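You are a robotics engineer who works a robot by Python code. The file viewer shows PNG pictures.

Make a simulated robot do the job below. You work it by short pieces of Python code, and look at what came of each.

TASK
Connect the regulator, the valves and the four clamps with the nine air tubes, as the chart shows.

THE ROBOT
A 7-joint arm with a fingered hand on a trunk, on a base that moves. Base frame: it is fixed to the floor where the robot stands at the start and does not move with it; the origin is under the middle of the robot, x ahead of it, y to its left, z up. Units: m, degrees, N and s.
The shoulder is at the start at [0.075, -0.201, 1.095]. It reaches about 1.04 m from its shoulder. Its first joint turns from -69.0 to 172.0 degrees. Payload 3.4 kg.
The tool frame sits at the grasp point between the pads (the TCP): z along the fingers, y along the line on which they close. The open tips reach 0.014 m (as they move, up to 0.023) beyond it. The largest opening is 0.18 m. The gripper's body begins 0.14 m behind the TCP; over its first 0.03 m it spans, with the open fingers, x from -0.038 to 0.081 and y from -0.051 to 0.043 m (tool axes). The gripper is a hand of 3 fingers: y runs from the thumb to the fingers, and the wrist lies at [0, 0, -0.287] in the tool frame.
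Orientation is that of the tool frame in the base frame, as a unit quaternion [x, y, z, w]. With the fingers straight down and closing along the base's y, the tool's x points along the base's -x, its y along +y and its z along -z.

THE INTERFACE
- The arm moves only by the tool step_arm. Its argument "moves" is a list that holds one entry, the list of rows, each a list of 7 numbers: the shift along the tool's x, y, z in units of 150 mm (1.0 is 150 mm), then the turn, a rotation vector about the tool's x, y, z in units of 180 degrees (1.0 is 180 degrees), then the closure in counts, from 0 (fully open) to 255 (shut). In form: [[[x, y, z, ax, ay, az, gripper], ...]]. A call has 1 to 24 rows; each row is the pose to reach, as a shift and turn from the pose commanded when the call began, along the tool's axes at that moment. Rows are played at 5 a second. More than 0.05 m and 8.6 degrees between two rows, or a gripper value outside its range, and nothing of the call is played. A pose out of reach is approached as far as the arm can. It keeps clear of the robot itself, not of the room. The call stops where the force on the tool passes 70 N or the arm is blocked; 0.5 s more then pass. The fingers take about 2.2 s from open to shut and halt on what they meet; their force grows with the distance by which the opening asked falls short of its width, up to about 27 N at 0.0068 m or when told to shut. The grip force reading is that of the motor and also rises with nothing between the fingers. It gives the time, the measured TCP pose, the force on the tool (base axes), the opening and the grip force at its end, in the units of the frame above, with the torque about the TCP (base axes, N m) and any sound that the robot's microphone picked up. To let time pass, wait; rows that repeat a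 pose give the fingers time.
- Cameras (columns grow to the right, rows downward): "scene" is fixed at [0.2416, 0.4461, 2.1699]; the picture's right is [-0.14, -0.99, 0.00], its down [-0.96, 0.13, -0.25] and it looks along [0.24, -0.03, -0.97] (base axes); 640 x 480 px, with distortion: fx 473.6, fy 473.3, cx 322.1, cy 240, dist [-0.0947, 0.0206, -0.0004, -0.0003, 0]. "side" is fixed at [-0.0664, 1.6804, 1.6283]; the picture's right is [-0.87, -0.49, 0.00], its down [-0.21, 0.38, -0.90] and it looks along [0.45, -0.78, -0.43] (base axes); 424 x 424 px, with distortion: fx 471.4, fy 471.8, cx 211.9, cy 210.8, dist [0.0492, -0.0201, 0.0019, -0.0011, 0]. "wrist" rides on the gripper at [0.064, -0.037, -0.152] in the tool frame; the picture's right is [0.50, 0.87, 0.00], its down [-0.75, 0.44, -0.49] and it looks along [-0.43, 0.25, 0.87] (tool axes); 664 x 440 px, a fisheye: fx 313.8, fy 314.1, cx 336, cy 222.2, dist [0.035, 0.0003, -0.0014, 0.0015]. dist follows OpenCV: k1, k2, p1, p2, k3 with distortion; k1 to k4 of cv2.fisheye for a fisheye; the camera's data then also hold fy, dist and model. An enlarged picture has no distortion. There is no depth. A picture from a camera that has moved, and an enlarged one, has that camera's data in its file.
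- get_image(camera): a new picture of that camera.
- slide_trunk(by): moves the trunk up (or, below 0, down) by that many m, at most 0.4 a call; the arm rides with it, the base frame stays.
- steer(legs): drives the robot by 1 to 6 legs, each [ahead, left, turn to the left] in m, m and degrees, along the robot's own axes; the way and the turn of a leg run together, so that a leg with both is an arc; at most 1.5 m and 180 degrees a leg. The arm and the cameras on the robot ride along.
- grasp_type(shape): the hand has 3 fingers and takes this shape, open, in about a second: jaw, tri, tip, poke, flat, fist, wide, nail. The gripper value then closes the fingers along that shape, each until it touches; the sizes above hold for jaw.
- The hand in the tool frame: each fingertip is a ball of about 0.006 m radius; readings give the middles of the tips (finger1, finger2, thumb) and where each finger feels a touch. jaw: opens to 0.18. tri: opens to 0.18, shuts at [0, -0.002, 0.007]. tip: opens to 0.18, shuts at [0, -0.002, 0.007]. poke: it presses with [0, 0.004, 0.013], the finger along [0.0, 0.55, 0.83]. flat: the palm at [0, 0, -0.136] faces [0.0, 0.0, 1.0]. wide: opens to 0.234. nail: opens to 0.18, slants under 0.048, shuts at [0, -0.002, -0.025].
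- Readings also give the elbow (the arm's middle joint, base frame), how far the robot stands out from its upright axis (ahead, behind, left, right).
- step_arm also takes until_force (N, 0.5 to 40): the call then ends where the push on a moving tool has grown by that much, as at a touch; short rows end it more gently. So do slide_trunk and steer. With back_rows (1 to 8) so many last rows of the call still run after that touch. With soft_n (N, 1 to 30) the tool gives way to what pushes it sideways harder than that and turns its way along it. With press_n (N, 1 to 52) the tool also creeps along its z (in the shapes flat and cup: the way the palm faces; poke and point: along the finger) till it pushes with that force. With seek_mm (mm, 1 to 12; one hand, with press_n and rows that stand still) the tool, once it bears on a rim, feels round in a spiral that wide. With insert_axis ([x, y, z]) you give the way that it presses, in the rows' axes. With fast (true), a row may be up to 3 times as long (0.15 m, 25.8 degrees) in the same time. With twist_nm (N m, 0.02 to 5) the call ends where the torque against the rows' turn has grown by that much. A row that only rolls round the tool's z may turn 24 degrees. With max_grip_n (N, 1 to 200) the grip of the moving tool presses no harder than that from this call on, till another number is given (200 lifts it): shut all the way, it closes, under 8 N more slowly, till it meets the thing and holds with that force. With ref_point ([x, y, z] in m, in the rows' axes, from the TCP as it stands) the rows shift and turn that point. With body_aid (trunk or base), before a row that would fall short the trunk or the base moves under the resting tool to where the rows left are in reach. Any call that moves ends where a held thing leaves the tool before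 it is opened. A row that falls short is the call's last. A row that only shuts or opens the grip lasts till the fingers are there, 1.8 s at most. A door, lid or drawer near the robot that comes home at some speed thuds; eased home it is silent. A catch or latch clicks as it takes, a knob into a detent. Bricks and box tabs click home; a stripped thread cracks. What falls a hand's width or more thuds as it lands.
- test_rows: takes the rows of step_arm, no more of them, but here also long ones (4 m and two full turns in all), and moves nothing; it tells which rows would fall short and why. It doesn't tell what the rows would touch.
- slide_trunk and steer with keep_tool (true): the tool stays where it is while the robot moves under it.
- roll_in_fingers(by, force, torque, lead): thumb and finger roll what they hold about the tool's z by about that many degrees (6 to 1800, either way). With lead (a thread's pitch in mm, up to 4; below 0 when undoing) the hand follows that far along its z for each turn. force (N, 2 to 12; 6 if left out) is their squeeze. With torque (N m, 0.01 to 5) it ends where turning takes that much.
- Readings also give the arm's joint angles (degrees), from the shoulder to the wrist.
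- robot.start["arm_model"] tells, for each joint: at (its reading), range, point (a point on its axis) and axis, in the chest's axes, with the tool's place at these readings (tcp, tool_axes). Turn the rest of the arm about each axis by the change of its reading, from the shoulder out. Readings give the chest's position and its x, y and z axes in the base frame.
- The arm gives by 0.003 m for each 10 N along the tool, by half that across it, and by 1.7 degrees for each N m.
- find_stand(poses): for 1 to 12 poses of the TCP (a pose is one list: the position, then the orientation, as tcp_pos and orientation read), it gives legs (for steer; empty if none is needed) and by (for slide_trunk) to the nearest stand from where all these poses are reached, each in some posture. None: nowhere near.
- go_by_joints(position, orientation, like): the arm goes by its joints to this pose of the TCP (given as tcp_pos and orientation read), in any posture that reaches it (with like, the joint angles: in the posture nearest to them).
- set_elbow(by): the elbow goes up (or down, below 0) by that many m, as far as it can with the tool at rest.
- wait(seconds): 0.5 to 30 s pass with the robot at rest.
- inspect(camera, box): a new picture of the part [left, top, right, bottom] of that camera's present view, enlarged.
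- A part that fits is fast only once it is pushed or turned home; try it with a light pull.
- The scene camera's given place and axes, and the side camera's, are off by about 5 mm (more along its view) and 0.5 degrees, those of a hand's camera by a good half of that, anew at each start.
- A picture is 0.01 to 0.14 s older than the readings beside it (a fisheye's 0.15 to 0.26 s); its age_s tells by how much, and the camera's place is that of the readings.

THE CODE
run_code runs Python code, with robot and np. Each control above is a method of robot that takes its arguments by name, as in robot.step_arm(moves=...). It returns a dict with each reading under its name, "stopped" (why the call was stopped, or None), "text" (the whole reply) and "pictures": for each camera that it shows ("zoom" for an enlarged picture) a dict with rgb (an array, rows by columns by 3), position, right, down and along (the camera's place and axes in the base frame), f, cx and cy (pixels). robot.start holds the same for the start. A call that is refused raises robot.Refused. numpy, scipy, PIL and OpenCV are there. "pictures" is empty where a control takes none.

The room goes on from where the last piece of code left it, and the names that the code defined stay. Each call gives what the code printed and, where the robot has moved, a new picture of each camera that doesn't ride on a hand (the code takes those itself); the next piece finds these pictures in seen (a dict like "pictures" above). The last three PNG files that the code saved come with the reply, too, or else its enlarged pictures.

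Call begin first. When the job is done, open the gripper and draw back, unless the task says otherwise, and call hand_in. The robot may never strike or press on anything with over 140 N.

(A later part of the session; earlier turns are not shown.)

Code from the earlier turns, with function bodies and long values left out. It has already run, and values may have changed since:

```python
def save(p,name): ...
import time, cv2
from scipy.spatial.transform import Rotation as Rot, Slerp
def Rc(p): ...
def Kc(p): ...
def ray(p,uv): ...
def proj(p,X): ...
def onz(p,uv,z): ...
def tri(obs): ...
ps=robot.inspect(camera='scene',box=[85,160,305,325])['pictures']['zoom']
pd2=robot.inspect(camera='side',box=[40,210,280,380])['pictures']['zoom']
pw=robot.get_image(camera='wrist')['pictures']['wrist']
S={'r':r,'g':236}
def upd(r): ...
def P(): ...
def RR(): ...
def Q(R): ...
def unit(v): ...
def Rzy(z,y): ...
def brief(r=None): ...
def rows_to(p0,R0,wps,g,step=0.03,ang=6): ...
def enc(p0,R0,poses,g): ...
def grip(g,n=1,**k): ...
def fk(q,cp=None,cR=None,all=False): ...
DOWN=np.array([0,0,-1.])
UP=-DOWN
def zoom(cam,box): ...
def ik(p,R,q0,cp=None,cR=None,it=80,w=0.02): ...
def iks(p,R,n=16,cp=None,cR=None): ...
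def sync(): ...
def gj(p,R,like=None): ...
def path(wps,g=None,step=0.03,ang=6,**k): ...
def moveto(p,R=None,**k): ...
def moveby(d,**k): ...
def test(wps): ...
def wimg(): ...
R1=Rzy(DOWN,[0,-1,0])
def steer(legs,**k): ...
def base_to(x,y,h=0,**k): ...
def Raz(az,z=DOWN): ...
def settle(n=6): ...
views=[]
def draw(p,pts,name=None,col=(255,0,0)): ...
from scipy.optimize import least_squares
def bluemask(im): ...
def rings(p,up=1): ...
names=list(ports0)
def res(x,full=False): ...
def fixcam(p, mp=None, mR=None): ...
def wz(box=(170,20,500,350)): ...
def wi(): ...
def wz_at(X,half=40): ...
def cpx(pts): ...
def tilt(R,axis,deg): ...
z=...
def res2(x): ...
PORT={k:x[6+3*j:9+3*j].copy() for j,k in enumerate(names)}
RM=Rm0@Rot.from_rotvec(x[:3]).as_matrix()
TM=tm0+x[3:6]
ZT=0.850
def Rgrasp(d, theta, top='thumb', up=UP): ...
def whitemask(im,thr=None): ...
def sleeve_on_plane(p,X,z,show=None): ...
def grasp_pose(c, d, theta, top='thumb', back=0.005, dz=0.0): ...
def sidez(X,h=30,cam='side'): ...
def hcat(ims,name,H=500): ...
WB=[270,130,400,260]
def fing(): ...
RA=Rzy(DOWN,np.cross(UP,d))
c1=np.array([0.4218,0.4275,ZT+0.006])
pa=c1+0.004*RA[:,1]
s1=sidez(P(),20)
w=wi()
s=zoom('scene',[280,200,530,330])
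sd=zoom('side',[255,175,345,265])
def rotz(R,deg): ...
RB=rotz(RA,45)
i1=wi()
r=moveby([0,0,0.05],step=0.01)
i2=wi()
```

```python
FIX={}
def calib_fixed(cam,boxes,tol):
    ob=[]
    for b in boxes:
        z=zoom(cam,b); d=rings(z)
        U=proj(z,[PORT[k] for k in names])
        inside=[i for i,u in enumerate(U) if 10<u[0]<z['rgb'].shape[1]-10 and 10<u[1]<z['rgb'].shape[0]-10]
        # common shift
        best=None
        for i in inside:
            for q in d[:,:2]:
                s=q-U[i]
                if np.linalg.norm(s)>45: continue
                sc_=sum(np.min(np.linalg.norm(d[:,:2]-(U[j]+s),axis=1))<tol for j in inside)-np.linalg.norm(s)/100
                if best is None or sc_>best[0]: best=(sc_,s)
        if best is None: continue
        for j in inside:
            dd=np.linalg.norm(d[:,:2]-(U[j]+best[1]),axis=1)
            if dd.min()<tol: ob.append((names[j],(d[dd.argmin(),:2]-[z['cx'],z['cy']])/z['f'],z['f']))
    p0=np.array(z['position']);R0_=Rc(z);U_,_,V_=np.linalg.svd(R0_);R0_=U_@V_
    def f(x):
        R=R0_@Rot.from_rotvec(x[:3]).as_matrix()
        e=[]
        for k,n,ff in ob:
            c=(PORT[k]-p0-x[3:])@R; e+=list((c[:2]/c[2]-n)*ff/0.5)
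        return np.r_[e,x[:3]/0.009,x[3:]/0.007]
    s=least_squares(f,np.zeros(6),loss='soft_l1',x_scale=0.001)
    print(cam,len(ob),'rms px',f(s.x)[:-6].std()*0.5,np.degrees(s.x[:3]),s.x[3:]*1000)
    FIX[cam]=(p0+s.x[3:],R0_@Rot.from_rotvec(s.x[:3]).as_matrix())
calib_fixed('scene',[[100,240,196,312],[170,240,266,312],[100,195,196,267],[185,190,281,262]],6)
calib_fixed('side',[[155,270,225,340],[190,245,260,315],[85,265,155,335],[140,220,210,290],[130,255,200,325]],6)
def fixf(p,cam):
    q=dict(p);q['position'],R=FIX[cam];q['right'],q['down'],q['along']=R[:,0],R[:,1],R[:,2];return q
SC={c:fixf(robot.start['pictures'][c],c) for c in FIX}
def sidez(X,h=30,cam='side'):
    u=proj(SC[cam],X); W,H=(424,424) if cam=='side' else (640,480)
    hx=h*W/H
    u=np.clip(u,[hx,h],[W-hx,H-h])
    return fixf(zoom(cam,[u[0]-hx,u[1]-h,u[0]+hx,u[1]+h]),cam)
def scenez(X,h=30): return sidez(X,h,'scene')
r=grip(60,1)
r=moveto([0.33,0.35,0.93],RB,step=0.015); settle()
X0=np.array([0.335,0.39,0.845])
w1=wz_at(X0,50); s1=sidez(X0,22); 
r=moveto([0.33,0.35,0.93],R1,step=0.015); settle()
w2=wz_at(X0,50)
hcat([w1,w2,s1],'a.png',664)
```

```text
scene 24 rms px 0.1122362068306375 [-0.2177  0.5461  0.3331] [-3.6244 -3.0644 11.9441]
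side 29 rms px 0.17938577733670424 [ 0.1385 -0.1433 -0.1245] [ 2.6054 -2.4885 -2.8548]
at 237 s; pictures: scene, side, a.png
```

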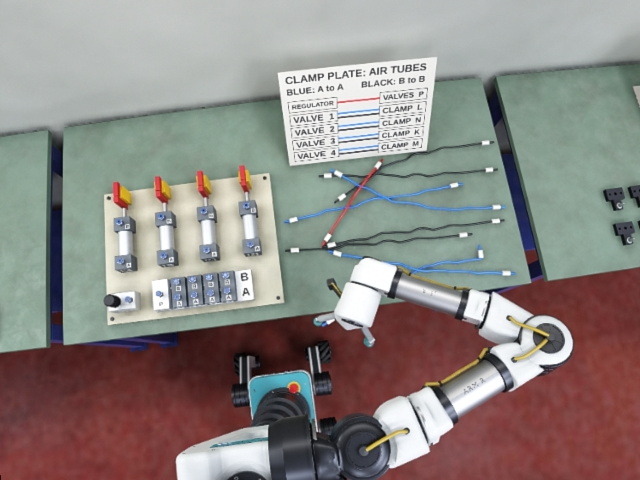

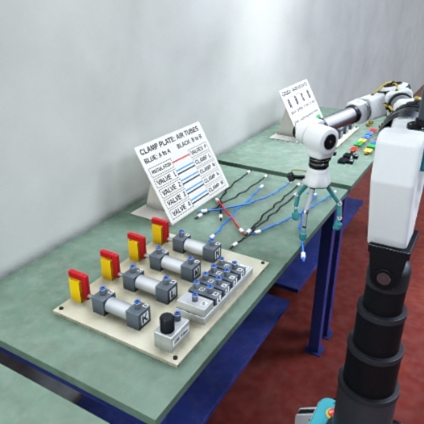

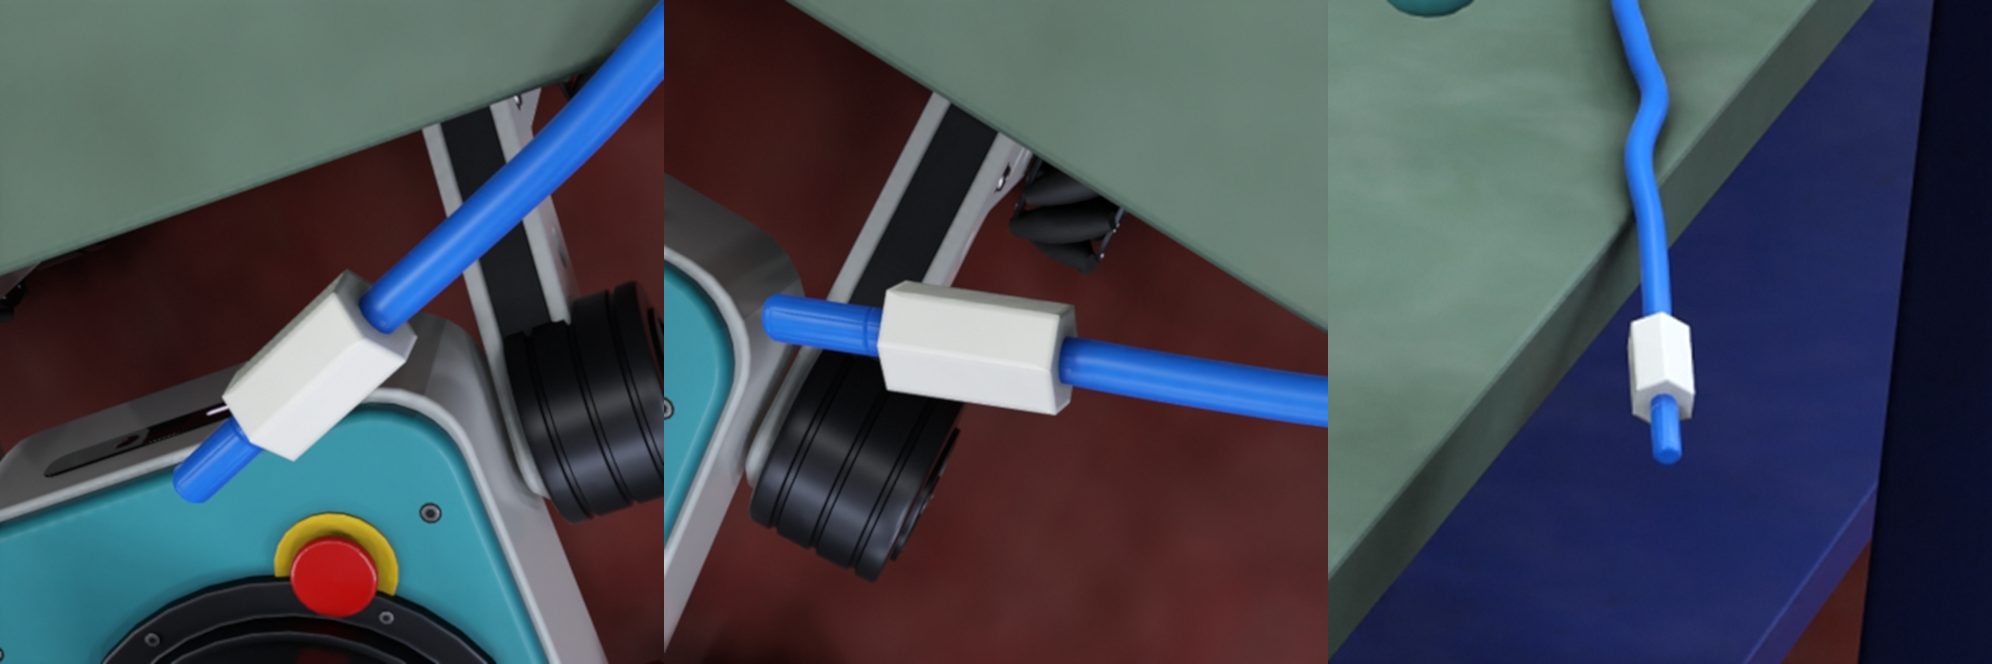

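```python
def classes(im,col):
    f=cv2.GaussianBlur(im.astype('float32'),(0,0),0.8); r,g,b=f[...,0],f[...,1],f[...,2]; mx=f.max(2); mn=f.min(2)
    W=(mn>95)&(mx-mn<0.13*mx)&~((g-r>8)&(g-b>8)&(mx<170))
    if col=='blue': T=(b-r>55)&(b-g>25)&(b>95)&(g-r>18)
    elif col=='red': T=(r>110)&(r-g>75)&(r-b>70)
    else: T=(mx<85)&(mx-mn<12)&(g-r<7)
    O=(g-r>22)&(b-r>22)&(np.abs(g-b)<0.2*mx)&~T
    return W,T,O
def frame(d,roll,ref=None):
    d=unit(d); ref=np.array([0.31,0.17,0.93]) if ref is None else ref
    a=unit(ref-d*(ref@d)); b=np.cross(d,a); c,s=np.cos(roll),np.sin(roll)
    return a*c+b*s,-a*s+b*c
_h=np.radians(np.arange(6)*60+30);_c=np.radians(np.arange(10)*36)
def plug_pts(c,d,a,b):
    H=0.00693*(np.outer(np.cos(_h),a)+np.outer(np.sin(_h),b)); Cc=np.outer(np.cos(_c),a)+np.outer(np.sin(_c),b)
    return [np.r_[c+H+0.011*d,c+H-0.011*d],np.r_[c+0.003*Cc+0.011*d,c+0.003*Cc+0.026*d,c+0.0022*Cc+0.027*d],np.r_[c+0.003*Cc-0.011*d,c+0.003*Cc-0.021*d]]
def fit_plug(vs,col,c0,d0,sp=0.004,sd=15,it=28,pop=50,zfix=None,show='a.png',seed=0,H=420,tubew=0.7):
    c0=np.array(c0,float);d0=unit(d0);V=[]
    for p in vs:
        R=Rc(p);o=np.array(p['position']);dist=((c0-o)@R)[2];k=min(1.0,4000*dist/p['f'])
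        im=p['rgb'].astype('uint8'); im=cv2.resize(im,None,fx=k,fy=k,interpolation=cv2.INTER_AREA) if k<1 else im
        W,T,O=classes(im,col)
        sW=np.where(W,1,np.where(O,0,np.where(T,-0.15,-1))).astype('float32'); sT=np.where(T,1,np.where(W|O,0,-1)).astype('float32')
        f=p['f']*k; V.append((R,o,f,np.array([(p['cx']+.5)*k-.5,(p['cy']+.5)*k-.5]),sW,sT,(dist/f*1000)**2))
    e1,e2=frame(d0,0,np.eye(3)[np.argmin(np.abs(d0))])
    def dec(x):
        c=c0+x[:3]; d=unit(d0+x[3]*e1+x[4]*e2)
        if zfix is not None: c[2]=zfix; d[2]=0; d=unit(d)
        return (c,d,*frame(d,x[5],e1))
    def score(x):
        pts=plug_pts(*dec(x));s=0
        for R,o,f,cc,sW,sT,w in V:
            for X,im,ww in zip(pts,(sW,sT,sT),(1,1.3,tubew)):
                c=(X-o)@R;u=c[:,:2]/c[:,2:]*f+cc
                lo=np.maximum(np.floor(u.min(0)).astype(int),0);hi=np.minimum(np.ceil(u.max(0)).astype(int)+1,im.shape[::-1])
                if np.any(hi-lo<2): continue
                m=np.zeros((hi[1]-lo[1],hi[0]-lo[0]),'uint8')
                cv2.fillConvexPoly(m,cv2.convexHull(np.round((u-lo)*16).astype('int32')),1,8,4)
                s+=ww*w*float((im[lo[1]:hi[1],lo[0]:hi[0]]*m).sum())
        return s
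    rng=np.random.default_rng(seed);mu=np.zeros(6);Cv=np.diag(np.r_[[sp]*3,[np.radians(sd)]*2,0.4]**2);best=(-1e9,mu)
    for i in range(it):
        xs=rng.multivariate_normal(mu,Cv,pop*(3 if i<2 else 1));sc_=np.array([score(x) for x in xs]);o=np.argsort(-sc_)[:pop//5]
        if sc_[o[0]]>best[0]:best=(sc_[o[0]],xs[o[0]])
        dd=xs[o]-mu; Cv=0.55*Cv+0.45*dd.T@dd/len(o); mu=xs[o].mean(0)
    if score(mu)>best[0]-3: best=(score(mu),mu)
    c,d,a,b=dec(best[1])
    if show: hcat([overlay(p,c,d,a,b) for p in vs],show,H)
    return dict(c=c,d=d,a=a,b=b,s=best[0])
def overlay(p,c,d,a,b,crop=0.045):
    im=np.ascontiguousarray(p['rgb'].astype('uint8')).copy()
    for X in plug_pts(c,d,a,b)[:2]:
        cv2.polylines(im,[cv2.convexHull(np.round(proj(p,X)*16).astype('int32'))],True,(255,255,0),1,cv2.LINE_AA,4)
    u=proj(p,c+0.005*d);h=int(crop*p['f']/((c-p['position'])@Rc(p))[2]);h=min(h,min(im.shape[:2])//2)
    u=np.clip(u,h,np.array(im.shape[1::-1])-h).astype(int)
    return im[u[1]-h:u[1]+h,u[0]-h:u[0]+h]
tip=tri([(w1,(190,487)),(w2,(768-664+0,317)),(s1,((1667-1328)*424/664,452*424/664))]);rear=tri([(w1,(378,308)),(w2,(1065-664,360))]);print(tip,rear)
t=time.time();F=fit_plug([w1,w2,s1],'blue',tip[0]*0.3+rear[0]*0.7+0.003,tip[0]-rear[0]+0.003);print(F,time.time()-t)
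```

```text
(array([0.3226, 0.4197, 0.8373]), [0.00047243013150564993, 0.0004092322639769785, 0.00012065390467706048]) (array([0.338 , 0.3849, 0.842 ]), [0.0006553447851288765, 0.0006553447851288483])
{'c': array([0.3332, 0.3953, 0.8415]), 'd': array([-0.394 ,  0.9074, -0.1462]), 'a': array([-0.4877, -0.0715,  0.87  ]), 'b': array([0.779 , 0.4141, 0.4708]), 's': np.float64(1069.9018543914563)} 1.5651288032531738
at 237 s; pictures: a.png
```

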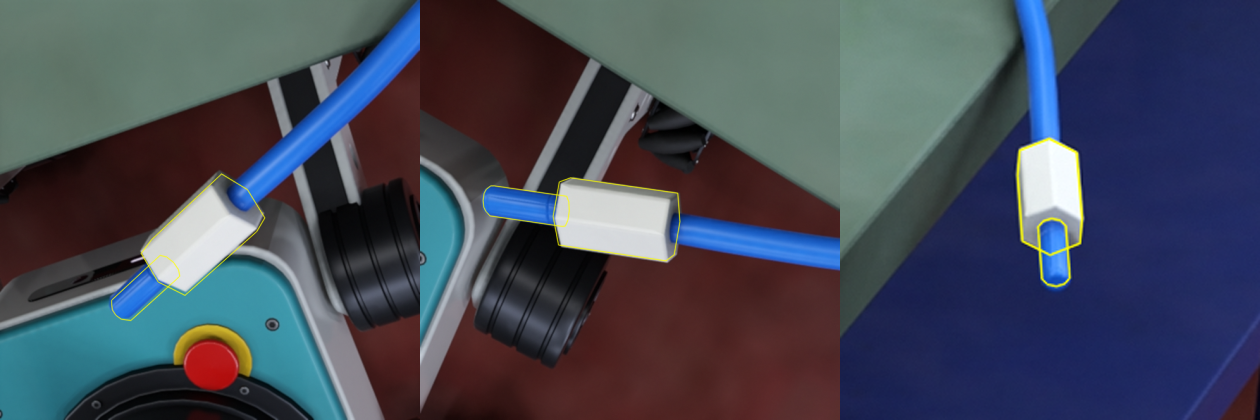

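```python
def toolcam(p):
    q=dict(p);q['position']=TM;q['right'],q['down'],q['along']=RM[:,0],RM[:,1],RM[:,2];return q
tc=toolcam(pw)
def on_finger(uv,az,off):
    n=np.array([-np.sin(np.radians(az)),np.cos(np.radians(az)),0]); s=np.sign(n@TM); d=ray(tc,uv); t=(s*off-n@TM)/(n@d); X=TM+t*d
    return np.round([X@[np.cos(np.radians(az)),np.sin(np.radians(az)),0],X[2]],4)
print('236',on_finger((487,202),30,.007),on_finger((405,171),30,.006),on_finger((177,200),-90,.007))
print('215',on_finger((497,198),30,.007),on_finger((415,167),30,.006),on_finger((160,203),-90,.007))
print('0',on_finger((563,186),30,.007),on_finger((522,123),30,.006),on_finger((103,186),-90,.007))
# plate parts from the survey views
vv=[fixcam(v['z'],v['mp'],v['mR']) for v in views]
hcat([vv[14],vv[15],vv[3]],'a.png',664)
print(proj(toolcam(z),[[0,-0.012,0.007],[0.0104,0.006,0.007],[-0.0104,0.006,0.007]]))
```

```text
236 [ 0.0558 -0.0693] [ 0.0387 -0.0198] [ 0.058  -0.0693]
215 [ 0.059  -0.0698] [ 0.0433 -0.0209] [ 0.0612 -0.0744]
0 [ 0.0764 -0.0795] [ 0.0927 -0.0299] [ 0.0778 -0.0797]
[[301.6176 360.4188]
 [363.8594 360.1813]
 [332.8956 407.6876]]
at 237 s; pictures: a.png
```

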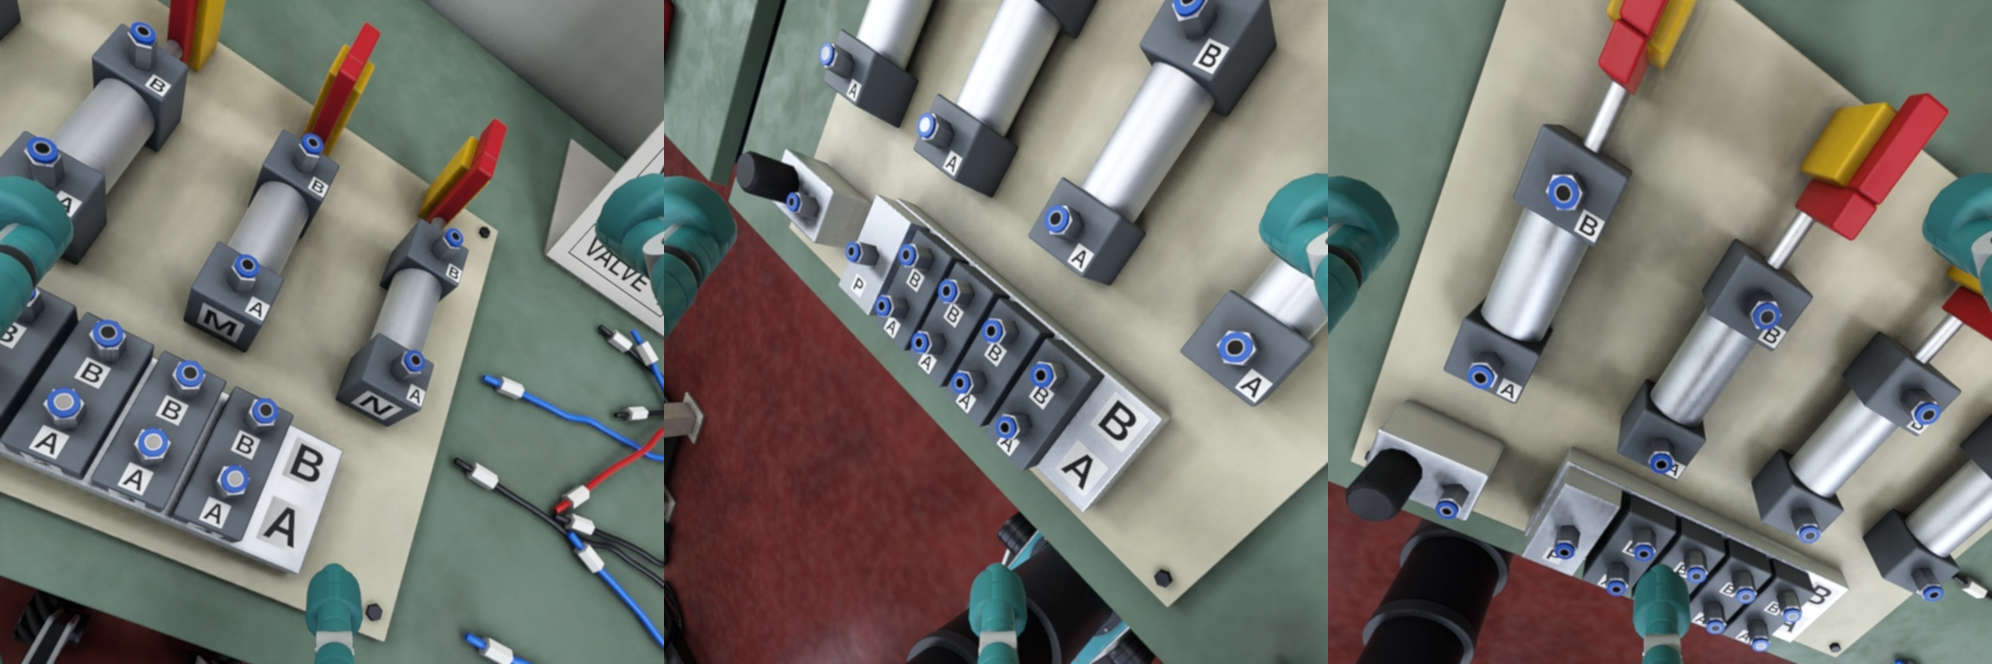

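```python
print('knob top',tri([(vv[15],(752-664,171)),(vv[3],(1373-1328,494))]))
print('red top K', tri([(pd2,(66,176)),(ps,(95,85))]), 'L',tri([(vv[3],(1915-1328,103)),(fixf(ps,'scene'),(217,51))]))
print('M block corners',tri([(vv[14],(247,322)),(vv[15],(1084-664,276))]),tri([(vv[14],(186,285)),(vv[15],(1029-664,230))]))
print('manifold',tri([(vv[14],(298,570)),(vv[15],(1086-664,510))]),tri([(vv[14],(341,449)),(vv[15],(1162-664,418))]),tri([(vv[14],(237,537)),(vv[15],(1031-664,466))]))
print('plate',tri([(vv[14],(385,641)),(vv[15],(1168-664,606))]))
def hand_spheres(rt):
    out=[]
    for az in (30,150,-90):
        e=np.array([np.cos(np.radians(az)),np.sin(np.radians(az)),0]);ez=np.array([0,0,1.])
        tip=e*rt+ez*0.007; j2=e*(0.0387+(rt-0.012)*0.62)-ez*0.020; kn=e*(0.056+(rt-0.012)*0.3)-ez*0.070; ba=e*0.036-ez*0.14
        out.append([*tip,0.0065]); out.append([*(e*(rt+0.0125)+ez*0.000),0.0095])
        out.append([*(j2*0.65+tip*0.35),0.007])
        for t in np.linspace(0,1,6): out.append([*(j2+(kn-j2)*t),0.007+0.002*t])
        for t in np.linspace(0.15,1,6): out.append([*(kn+(ba-kn)*t),0.009])
    out+= [[0,0,-0.17,0.05],[0,0,-0.22,0.045],[0,0,-0.287,0.065],[0.066,-0.038,-0.165,0.025]]
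    return np.array(out)
BOX=[('table',[0.357,-0.2,0.82],[1.15,1.17,0.85]),('plate',[0.398,0.513,0.85],[0.80,1.035,0.856]),('manif',[0.415,0.585,0.85],[0.515,0.875,0.878]),('valves',[0.418,0.638,0.85],[0.508,0.872,0.904]),('reg',[0.434,0.91,0.85],[0.484,0.995,0.904]),('knob',[0.443,0.951,0.85],[0.477,0.985,0.946]),('chart',[0.80,0.0,0.85],[1.1,0.5,1.15])]
for k in 'KLMN':
    a,b=PORT[k+'A'],PORT[k+'B']
    BOX+=[(k+'a',[a[0]-0.026,a[1]-0.023,0.85],[a[0]+0.016,a[1]+0.023,0.907]),(k+'b',[b[0]-0.026,b[1]-0.023,0.85],[b[0]+0.016,b[1]+0.023,0.907]),(k+'c',[a[0],a[1]-0.017,0.85],[b[0],a[1]+0.017,0.902]),(k+'r',[b[0]+0.04,b[1]-0.018,0.85],[b[0]+0.098,b[1]+0.018,0.945])]
for k,p in PORT.items(): BOX.append(('f'+k,[p[0]-0.007,p[1]-0.007,0.88],[p[0]+0.007,p[1]+0.007,p[2]]))
def clear(p,R,rt,skip=(),extra=None):
    s=hand_spheres(rt);X=p+s[:,:3]@R.T
    B=[b for b in BOX if b[0] not in skip];lo=np.array([b[1] for b in B]);hi=np.array([b[2] for b in B])
    q=np.maximum(lo[None]-X[:,None],X[:,None]-hi[None]);d=np.linalg.norm(np.maximum(q,0),axis=2)+np.minimum(q.max(2),0)-s[:,3:4]
    i,j=np.unravel_index(d.argmin(),d.shape);return round(float(d[i,j]),4),B[j][0],int(i)
def chuck(F,theta,rho,top='thumb',back=0.001):
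    d=F['d'];up=unit(UP-d*d[2]) if abs(d[2])<0.999 else np.array([1.,0,0]);up=Rot.from_rotvec(d*np.radians(rho)).apply(up)
    R=Rgrasp(d,theta,top,up);return F['c']-back*d-0.007*R[:,2],R
for th in (50,60,70):
    print(th,[(rho,clear(*chuck(F,th,rho),0.019)[0]) for rho in (-60,-45,-30,-15,0)])
print(np.degrees(np.arctan2(F['a']@np.cross(F['d'],unit(UP-F['d']*F['d'][2])),F['a']@unit(UP-F['d']*F['d'][2]))))
```

```text
knob top (array([0.4608, 0.9743, 0.9371]), [0.00037141190384076486, 0.000371411903840826])
red top K (array([0.7642, 0.9482, 0.9457]), [0.009135160111204297, 0.009135160111204807]) L (array([0.7909, 0.8243, 0.9342]), [0.0027548055804779955, 0.002754805580477942])
M block corners (array([0.5461, 0.6884, 0.8941]), [0.002736892837145075, 0.0027368928371453243]) (array([0.548 , 0.7331, 0.9002]), [0.0004092048361770312, 0.00040920483617708133])
manifold (array([0.419 , 0.5963, 0.8767]), [0.000756245574756209, 0.0007562455747562776]) (array([0.5029, 0.5967, 0.8785]), [0.0007544891644230338, 0.0007544891644230638]) (array([0.4218, 0.6422, 0.8921]), [0.000779302325788866, 0.0007793023257887151])
plate (array([0.3995, 0.5156, 0.8577]), [0.00012690091639391127, 0.00012690091639385183])
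50 [(-60, 0.0023), (-45, -0.0018), (-30, -0.0086), (-15, -0.0158), (0, -0.0177)]
60 [(-60, 0.0019), (-45, -0.0038), (-30, -0.011), (-15, -0.0184), (0, -0.018)]
70 [(-60, -0.0034), (-45, -0.0057), (-30, -0.0132), (-15, -0.0183), (0, -0.0214)]
-28.417567809966645
at 237 s; pictures: none, as the robot has not moved
```

```python
for i,b in enumerate(BOX):
    if b[0]=='valves': b[2][2]=0.899
    if b[0][1:] in('a','b') and b[0][0] in 'KLMN': b[2][2]=0.903
    if b[0]=='knob': BOX[i]=('knob',[0.443,0.955,0.85],[0.478,0.992,0.94])
print(S['r']['joint angles'])
for th,rho in [(50,-50),(55,-55),(60,-60)]:
    for top in ('thumb','f1','f2'):
        p,R=chuck(F,th,rho,top)
        q,e,m,el=ik(p,R,S['r']['joint angles'])
        print(th,rho,top,R[:,2],clear(p,R,0.018),q.round(0),round(e,4),round(m),el)
```

```text
[88.3, 76.2, -103.2, 137.5, -102.6, 80.1, -27.7]
50 -50 thumb [ 0.1739  0.8358 -0.5208] (-0.0002, 'table', 1) [   9.   89.  -74.  116.   -8.   30. -172.] 0.1906 0 [0.0849 0.0064 1.2626]
50 -50 f1 [ 0.1739  0.8358 -0.5208] (-0.0002, 'table', 16) [  40.   89.  -83.  115. -164.  -37. -116.] 0.2591 0 [0.0964 0.0061 1.2727]
50 -50 f2 [ 0.1739  0.8358 -0.5208] (-0.0002, 'table', 31) [  6.  89. -70. 116.  -8.  30. -89.] 0.0 28 [0.0845 0.0064 1.2625]
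55 -55 thumb [ 0.1274  0.8863 -0.4452] (0.0009, 'table', 1) [ -35.   55.    1.  102.  -58.   63. -172.] 0.0091 0 [-0.0339  0.0783  1.0993]
55 -55 f1 [ 0.1274  0.8863 -0.4452] (0.0009, 'table', 16) [ 112.   85. -147.  114. -164.  -42. -133.] 0.2475 0 [0.1296 0.0088 1.2924]
55 -55 f2 [ 0.1274  0.8863 -0.4452] (0.0009, 'table', 31) [  5.  86. -68. 110. -10.  39. -91.] 0.0 34 [0.0867 0.0094 1.2401]
60 -60 thumb [ 0.0706  0.9248 -0.374 ] (0.002, 'table', 1) [ -26.   37.   11.   95.  -72.   86. -172.] 0.0044 0 [-0.0373  0.1572  1.0126]
60 -60 f1 [ 0.0706  0.9248 -0.374 ] (0.002, 'table', 16) [  7.  82. -69. 103. -13.  48.  28.] 0.0 41 [0.092  0.0141 1.2164]
60 -60 f2 [ 0.0706  0.9248 -0.374 ] (0.002, 'table', 31) [  5.  82. -65. 103. -14.  48. -92.] 0.0 41 [0.0896 0.0144 1.2145]
at 237 s; pictures: none, as the robot has not moved
```

```python
def agrasp(F,rho=0,side=1,dz=0.0):
    d=F['d'];up=unit(UP-d*d[2]);up=Rot.from_rotvec(d*np.radians(rho)).apply(up)
    R=Rzy(-up,side*np.cross(up,d));return F['c']+0.004*R[:,1]-(0.007+dz)*R[:,2],R
for side in (1,-1):
    for rho in (0,-15,-30,-45):
        p,R=agrasp(F,rho,side); q,e,m,el=ik(p,R,S['r']['joint angles'])
        print(side,rho,clear(p,R,0.021),q.round(0),round(e,4),round(m))
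```

```text
1 0 (-0.0111, 'table', 31) [  69.   57.  -97.  134. -121.   88.   57.] 0.0 10
1 -15 (-0.0037, 'table', 31) [  48.   67.  -81.  144. -141.   85.   55.] 0.0139 0
1 -30 (0.0035, 'table', 31) [  10.   76.  -55.  144. -164.   72.   54.] 0.0888 0
1 -45 (0.0074, 'table', 30) [  14.   83.  -75.  144. -164.   71.   74.] 0.292 0
-1 0 (-0.0068, 'table', 16) [  76.   55. -105.  133. -119.   84. -121.] 0.0 11
-1 -15 (-0.0025, 'table', 15) [  63.   65.  -96.  144. -140.   82. -120.] 0.0055 0
-1 -30 (-0.0008, 'table', 15) [  30.   76.  -74.  144. -164.   73. -122.] 0.0893 0
-1 -45 (0.0024, 'table', 15) [  61.   79. -123.  144. -164.   78.  -99.] 0.3028 0
at 237 s; pictures: none, as the robot has not moved
```

```python
r=moveto([0.45,0.40,1.0],R1,step=0.025)
r=base_to(-0.1,0.6); settle(12); sync()
pa,Ra=agrasp(F,-28,1)
print(ik(pa,Ra,S['r']['joint angles']))
pre=pa-0.06*Ra[:,2]
t=test([(pre,Ra),(pa,Ra)]);print(t)
r=moveto(pre,Ra,g=150,step=0.02); settle(); brief()
F=fit_plug([wz_at(F['c'],45),sidez(F['c'],22)],'blue',F['c'],F['d'],sp=0.002,sd=5);print(F)
```

```text
(array([  42.8834,   66.9813,  -66.8723,  131.7572, -142.4402,   69.3661,   41.7755]), np.float64(3.639305379677956e-16), np.float64(12.242803094178669), array([0.0508, 0.0491, 1.166 ]))
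every row is in reach
fingertips at the last pose, as now bent (base frame): [[0.328, 0.32, 0.832], [0.276, 0.437, 0.814], [0.39, 0.425, 0.874]]
t 245.8 pos [0.2995, 0.3894, 0.8986] q [0.817, -0.519, 0.191, -0.162] F [0.7, -1.0, -0.4] [0.77, -0.01, 0.07] w 0.0736 ff 0.0 J [75.1, 71.0, -97.4, 139.4, -138.3, 68.0, 52.9] stop None
{'c': array([0.3336, 0.3951, 0.8423]), 'd': array([-0.389 ,  0.901 , -0.1923]), 'a': array([-0.4589, -0.0085,  0.8885]), 'b': array([0.7988, 0.4338, 0.4167]), 's': np.float64(712.3837174532307)}
at 246 s; pictures: scene, side, a.png
```

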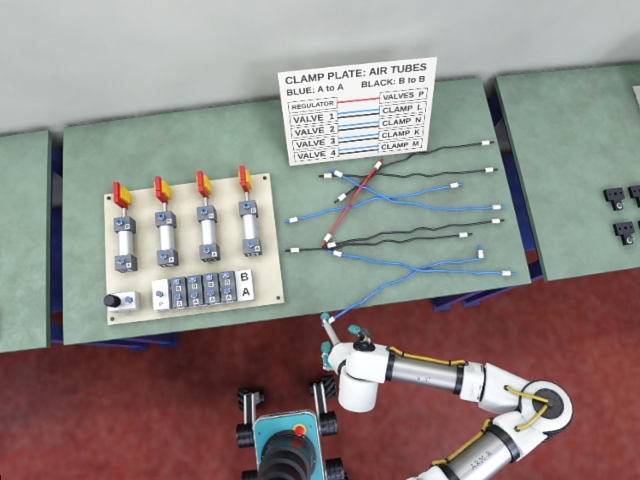

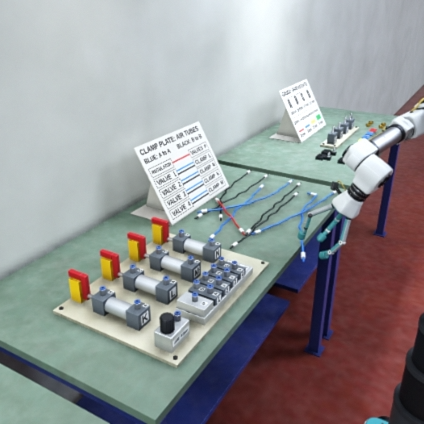

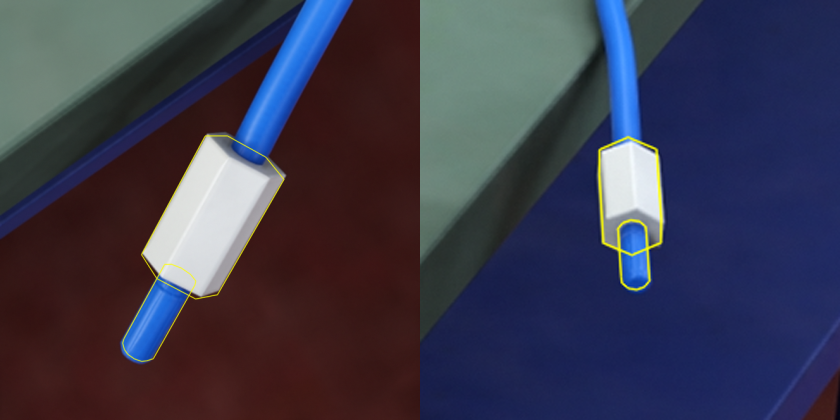

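```python
pa,Ra=agrasp(F,-28,1)
r=moveto(pa-0.03*Ra[:,2],Ra,g=210,step=0.015)
r=moveto(pa,Ra,step=0.005,until_force=4); settle()
r=grip(255,3,max_grip_n=10); fing(); i1=wz(WB)
r=moveby([0,0,0.04],step=0.008); fing()
RS=Rzy(DOWN,[-1,0,0])
if not r['stopped']:
    r=moveto([0.44,0.48,0.92],RS,step=0.012,ang=4); fing(); settle(); brief()
i2=wz(WB)
hcat([i1,i2,sidez(P(),20)],'a.png',420)
```

```text
w 0.0131 ff 9.8 F [0.14, -0.08, 0.03] tips [[4.8, 4.6, 5.3], [-3.7, 4.3, 4.6], [0.4, -12.5, 6.1]] ['touch: [[0.0041, 0.0045, 0.0069], [-0.0029, 0.0038, 0.0064], [0.0013, -0.0082, 0.006]]']
w 0.0121 ff 10.2 F [1.2, 0.1, -0.7] tips [[4.7, 3.6, 4.8], [-3.8, 3.9, 5.9], [0.4, -12.5, 6.1]] ['touch: [[0.0041, 0.0046, 0.0063], [-0.0034, 0.004, 0.006], [-0.0001, -0.0091, 0.0057]]']
w 0.0126 ff 9.9 F [-0.7, 0.6, 0.0] tips [[5.1, 3.9, 6.4], [-3.8, 3.9, 5.9], [0.0, -12.8, 5.7]] ['touch: [[0.0039, 0.0036, 0.0061], [-0.0027, 0.0031, 0.0065], [-0.0001, -0.0093, 0.0061]]']
t 256.0 pos [0.4406, 0.4808, 0.9194] q [-0.707, 0.708, -0.001, 0.001] F [0.0, 0.1, -0.4] [0.08, 0.33, 0.02] w 0.0125 ff 9.9 J [79.1, 37.4, -87.2, 88.6, -99.6, 85.5, 51.3] stop None
    ['touch: [[0.0036, 0.0028, 0.0064], [-0.0032, 0.0033, 0.0063], [-0.0003, -0.0085, 0.0067]]']
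at 256 s; pictures: scene, side, a.png
```

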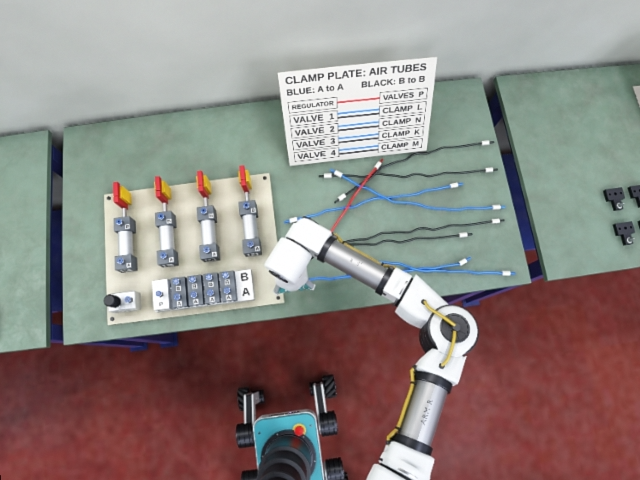

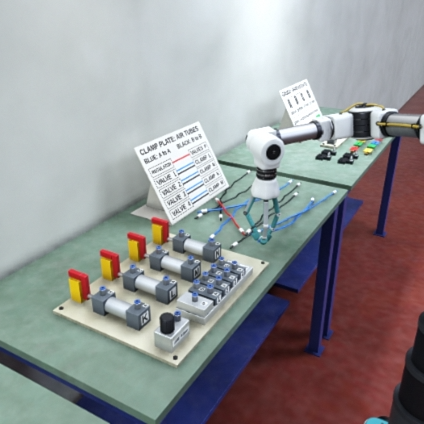

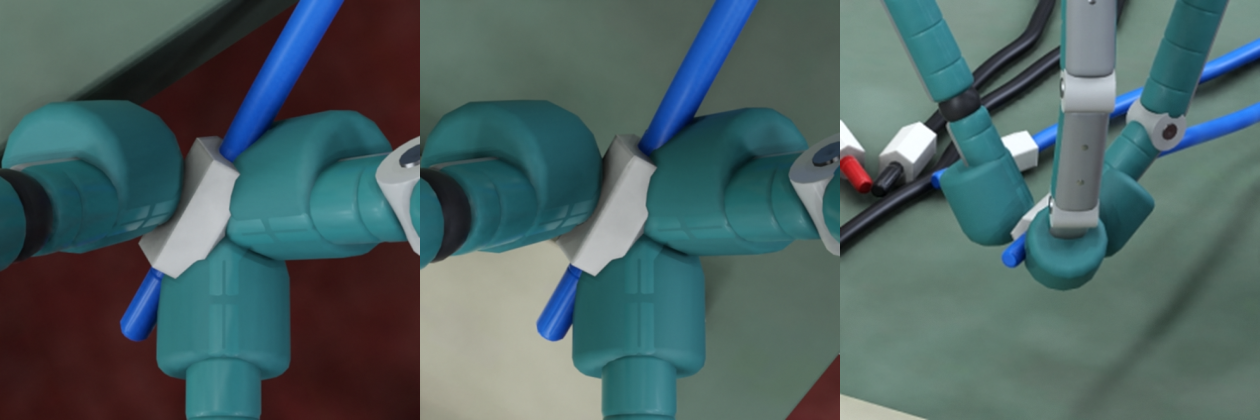

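```python
def inhand(F): 
    R=RR(); return dict(c=R.T@(F['c']-P()),d=R.T@F['d'],a=R.T@F['a'])
F=fit_plug([i2,sidez(P(),20)],'blue',P()+RR()@[0,-0.004,0.007],RR()@[-1,0,0],sp=0.002,sd=6,show=None);H=inhand(F);print(H)
tgt=np.array([0.46,0.584,0.887])-RS@H['c']
print(clear(tgt,RS,0.022))
r=moveto(tgt+[0,0,0.02],RS,step=0.012); r=moveto(tgt,RS,step=0.005,until_force=3); settle(); fing()
r=grip(215,2,max_grip_n=200); fing()
r=moveby([0,0,0.06],step=0.012); r=grip(120,1); settle()
F=fit_plug([wz_at([0.46,0.584,0.88],45),sidez([0.46,0.584,0.88],20)],'blue',[0.46,0.584,0.88],[0,1,0.1],sp=0.004,sd=8);print(F)
```

```text
{'c': array([-0.001 , -0.0023,  0.0021]), 'd': array([-0.999 , -0.0228,  0.0381]), 'a': array([-0.0431,  0.2949, -0.9545])}
(-0.0024, 'manif', 15)
w 0.0131 ff 9.2 F [0.01, 0.31, 1.96] tips [[6.8, 3.8, 6.2], [-3.2, 3.2, 4.7], [-0.2, -12.6, 5.9]] ['touch: [[0.0052, 0.0029, 0.0059], [-0.0042, 0.0022, 0.0058], [0.0003, -0.0097, 0.0063]]']
w 0.0298 ff 0.0 F [0.64, -3.22, 3.33] tips [[17.7, 9.3, 7.2], [-12.8, 8.6, 5.6], [0.3, -20.4, 7.7]] ['touch: [-, [-0.0179, 0.0066, 0.0112], -]']
{'c': array([0.4636, 0.5812, 0.8825]), 'd': array([0.0148, 0.9618, 0.2732]), 'a': array([ 0.9864, -0.0587,  0.1534]), 'b': array([ 0.1636,  0.2672, -0.9496]), 's': np.float64(696.1552744598906)}
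at 265 s; pictures: scene, side, a.png
```

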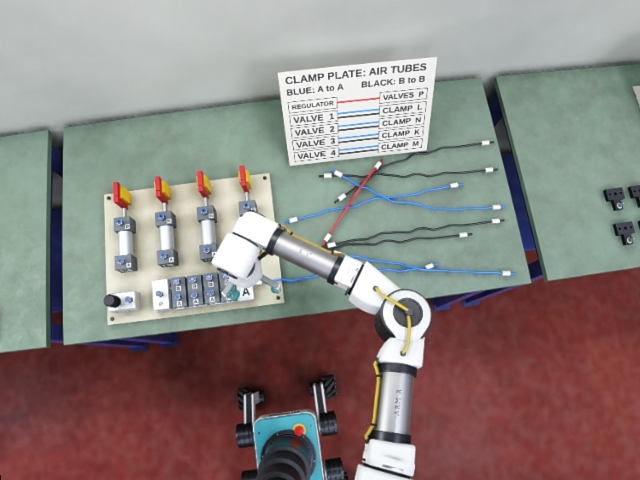

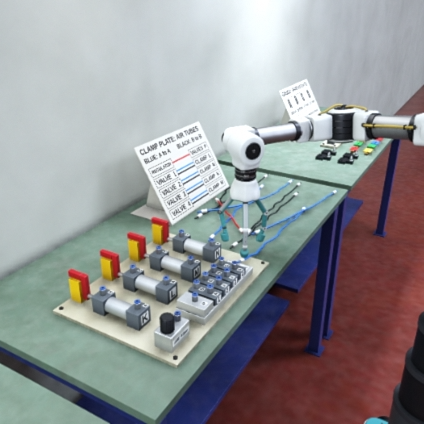

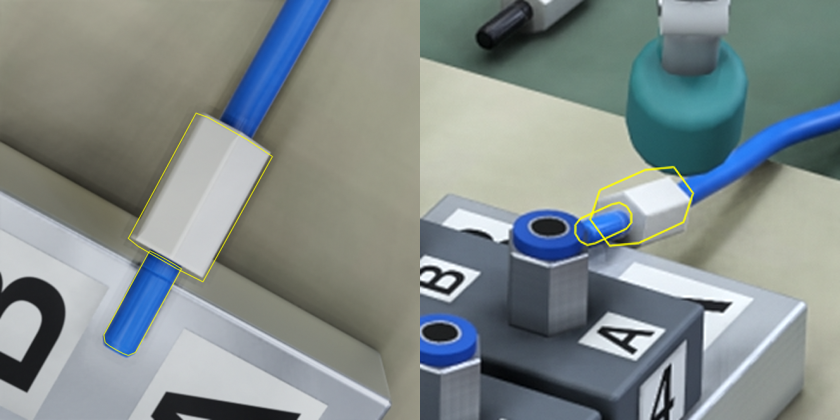

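```python
def classes(im,col):
    f=cv2.GaussianBlur(im.astype('float32'),(0,0),0.8); r,g,b=f[...,0],f[...,1],f[...,2]; mx=f.max(2); mn=f.min(2)
    W=(mn>95)&(mx-mn<0.085*mx)
    if col=='blue': T=(b-r>55)&(b-g>25)&(b>95)&(g-r>18)
    elif col=='red': T=(r>110)&(r-g>75)&(r-b>70)
    else: T=(mx<85)&(mx-mn<12)&(g-r<7)
    O=(g-r>22)&(b-r>22)&(np.abs(g-b)<0.2*mx)&~T
    return W,T,O
X0=np.array([0.463,0.581,0.879])
wa=wz_at(X0,45); sa=sidez(X0,20)
pg,Rg=chuck(F,45,0)
pre=np.array([0.46,0.545,0.925])
print(test([(pre,Rg)]))
r=moveto(pre,Rg,step=0.02); settle(); brief()
wb=wz_at(X0,45)
F=fit_plug([wa,wb,sa],'blue',X0,[0,1,0.15],sp=0.003,sd=6);print(F)
hcat([np.dstack(classes(p['rgb'],'blue'))*255 for p in (wa,wb,sa)],'b.png',300)
```

```text
every row is in reach
fingertips at the last pose, as now bent (base frame): [[0.508, 0.537, 0.899], [0.414, 0.539, 0.899], [0.461, 0.578, 0.969]]
t 270.0 pos [0.4615, 0.5465, 0.9247] q [0.86, -0.009, 0.004, -0.51] F [1.5, -0.7, 0.0] [-0.09, 0.06, 0.02] w 0.0946 ff 0.1 J [44.2, 45.4, -60.9, 76.4, -54.8, 60.0, -89.2] stop None
{'c': array([0.4634, 0.5816, 0.8812]), 'd': array([0.0289, 0.9452, 0.3252]), 'a': array([ 0.7171, -0.2463,  0.652 ]), 'b': array([ 0.6963,  0.2143, -0.685 ]), 's': np.float64(953.3457958732852)}
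at 270 s; pictures: scene, side, a.png, b.png
```

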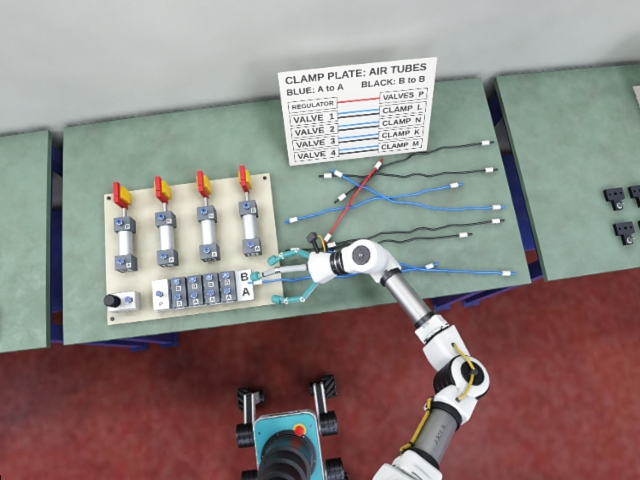

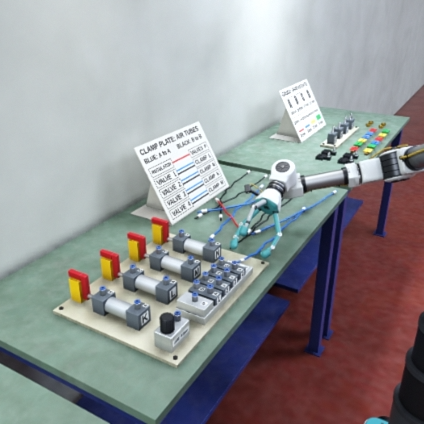

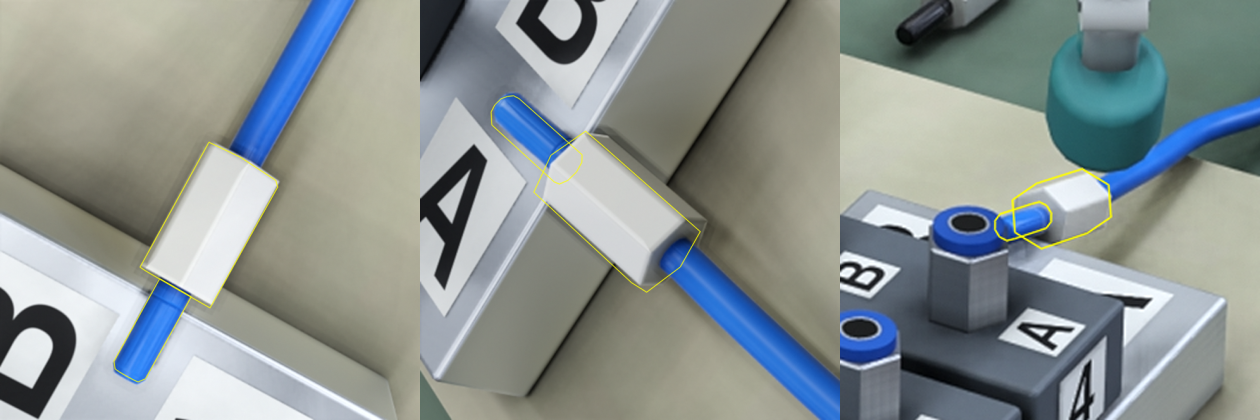

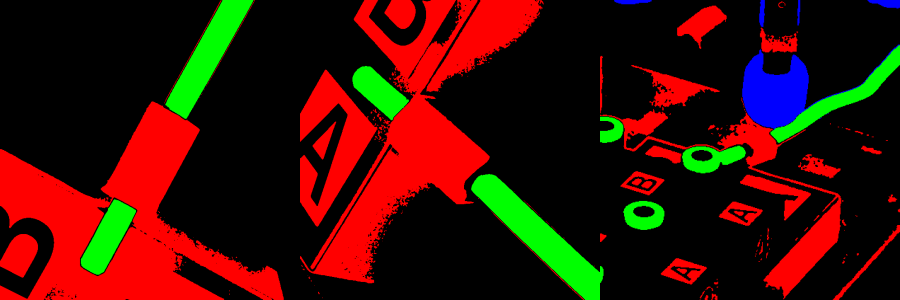

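```python
F['c']=F['c']-[0,0,0.001]
for th in (45,50,55,60): print(th,clear(*chuck(F,th,0,back=0.002),0.018))
pg,Rg=chuck(F,52,0,back=0.002)
print(test([(pg-0.03*Rg[:,2]+[0,0,0.01],Rg),(pg,Rg)]))
r=grip(212,1)
r=moveto(pg-0.025*Rg[:,2]+[0,0,0.008],Rg,step=0.012); settle()
r=moveto(pg,Rg,step=0.004,until_force=3); settle(); fing(); print(P()-pg)
i1=wz(WB)
r=grip(255,3,max_grip_n=12); fing(); i2=wz(WB)
hcat([i1,i2,sidez(P(),18)],'a.png',420)
```

```text
45 (0.0023, 'manif', 15)
50 (0.0015, 'manif', 15)
55 (0.0008, 'manif', 15)
60 (0.0, 'manif', 15)
every row is in reach
fingertips at the last pose, as now bent (base frame): [[0.511, 0.57, 0.855], [0.417, 0.572, 0.855], [0.465, 0.597, 0.931]]
STOP stopped in row 8: the force on the tool changed by as much as was asked; the commanded pose now lies on the row's line, as far along as the tool got
w 0.0304 ff 0.0 F [0.65, 1.09, 3.59] tips [[18.6, 11.1, 7.6], [-18.0, 9.9, 7.8], [-0.1, -20.8, 7.1]] ['touch: [-, [-0.0444, 0.0314, -0.0322], -]']
[ 0.0005 -0.0004  0.0015]
w 0.0122 ff 11.9 F [0.13, 0.22, 1.79] tips [[9.6, 5.0, 6.0], [-10.3, 6.2, 6.5], [-0.2, -10.2, 5.6]] ['touch: [[0.0053, 0.0047, 0.0058], [-0.007, 0.0039, 0.0053], [0.0003, -0.0068, 0.0083]]']
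at 278 s; pictures: scene, side, a.png
```

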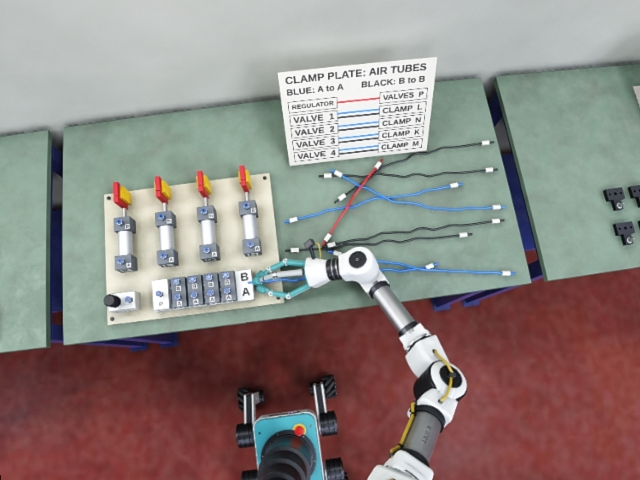

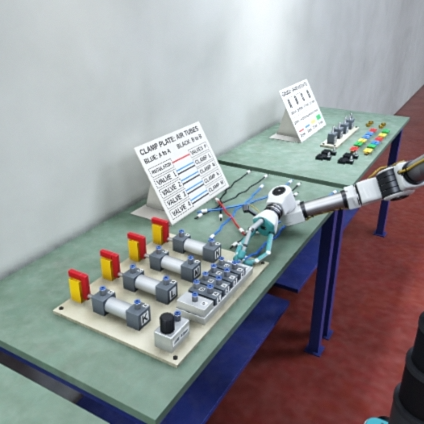

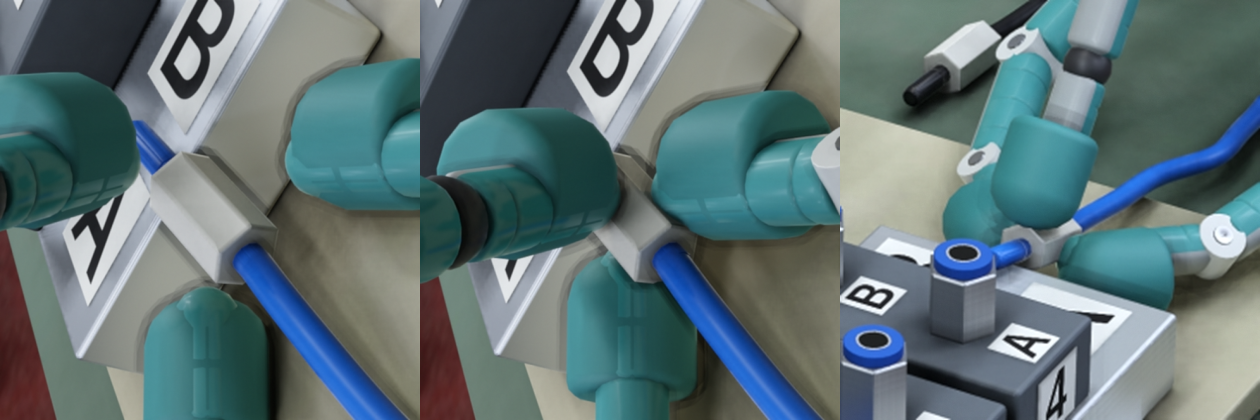

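```python
BOX.append(('bolt',[0.408,0.526,0.85],[0.422,0.540,0.863]))
r=moveby([0,-0.01,0.04],step=0.006); fing()
r=moveto([0.47,0.50,0.97],tilt(Rg,[1,0,0],-25),step=0.012,ang=4); settle(); fing()
i1=wz(WB); s1=sidez(P(),20)
F=fit_plug([i1,s1],'blue',P()+RR()@[0,0,0.008],RR()@[0,-0.6,0.8],sp=0.002,sd=10,show='a.png');H=inhand(F);print(H)
r=grip(255,4,max_grip_n=200); fing()
i2=wz(WB); s2=sidez(P(),20)
F=fit_plug([i2,s2],'blue',F['c'],F['d'],sp=0.002,sd=10,show='b.png');H=inhand(F);print(H)
```

```text
w 0.0114 ff 11.7 F [-1.2, -0.1, -0.5] tips [[8.9, 6.6, 5.5], [-10.4, 6.1, 5.6], [1.0, -9.1, 6.0]] ['touch: [[0.0064, 0.0043, 0.0053], [-0.0073, 0.0047, 0.0063], [0.0007, -0.0056, 0.0082]]']
w 0.0114 ff 12.4 F [-0.23, 0.3, -0.06] tips [[8.9, 6.6, 5.5], [-10.0, 6.2, 7.2], [-0.7, -7.9, 5.4]] ['touch: [[0.0066, 0.0035, 0.0064], [-0.0063, 0.0042, 0.0057], [0.0002, -0.0043, 0.008]]']
{'c': array([ 0.0002, -0.0025,  0.0104]), 'd': array([-0.0563, -0.3656,  0.9291]), 'a': array([0.8175, 0.5173, 0.2531])}
w 0.0109 ff 26.9 F [0.01, -0.13, -0.04] tips [[7.6, 6.6, 5.7], [-8.8, 7.1, 6.4], [0.8, -5.0, 5.0]] ['touch: [[0.005, 0.0052, 0.0051], [-0.0056, 0.0049, 0.006], [-0.0004, -0.0031, 0.0052]]']
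{'c': array([-0.0033, -0.013 ,  0.011 ]), 'd': array([0.011 , 0.0612, 0.9981]), 'a': array([ 0.1069, -0.9925,  0.0597])}
at 285 s; pictures: scene, side, a.png, b.png
```

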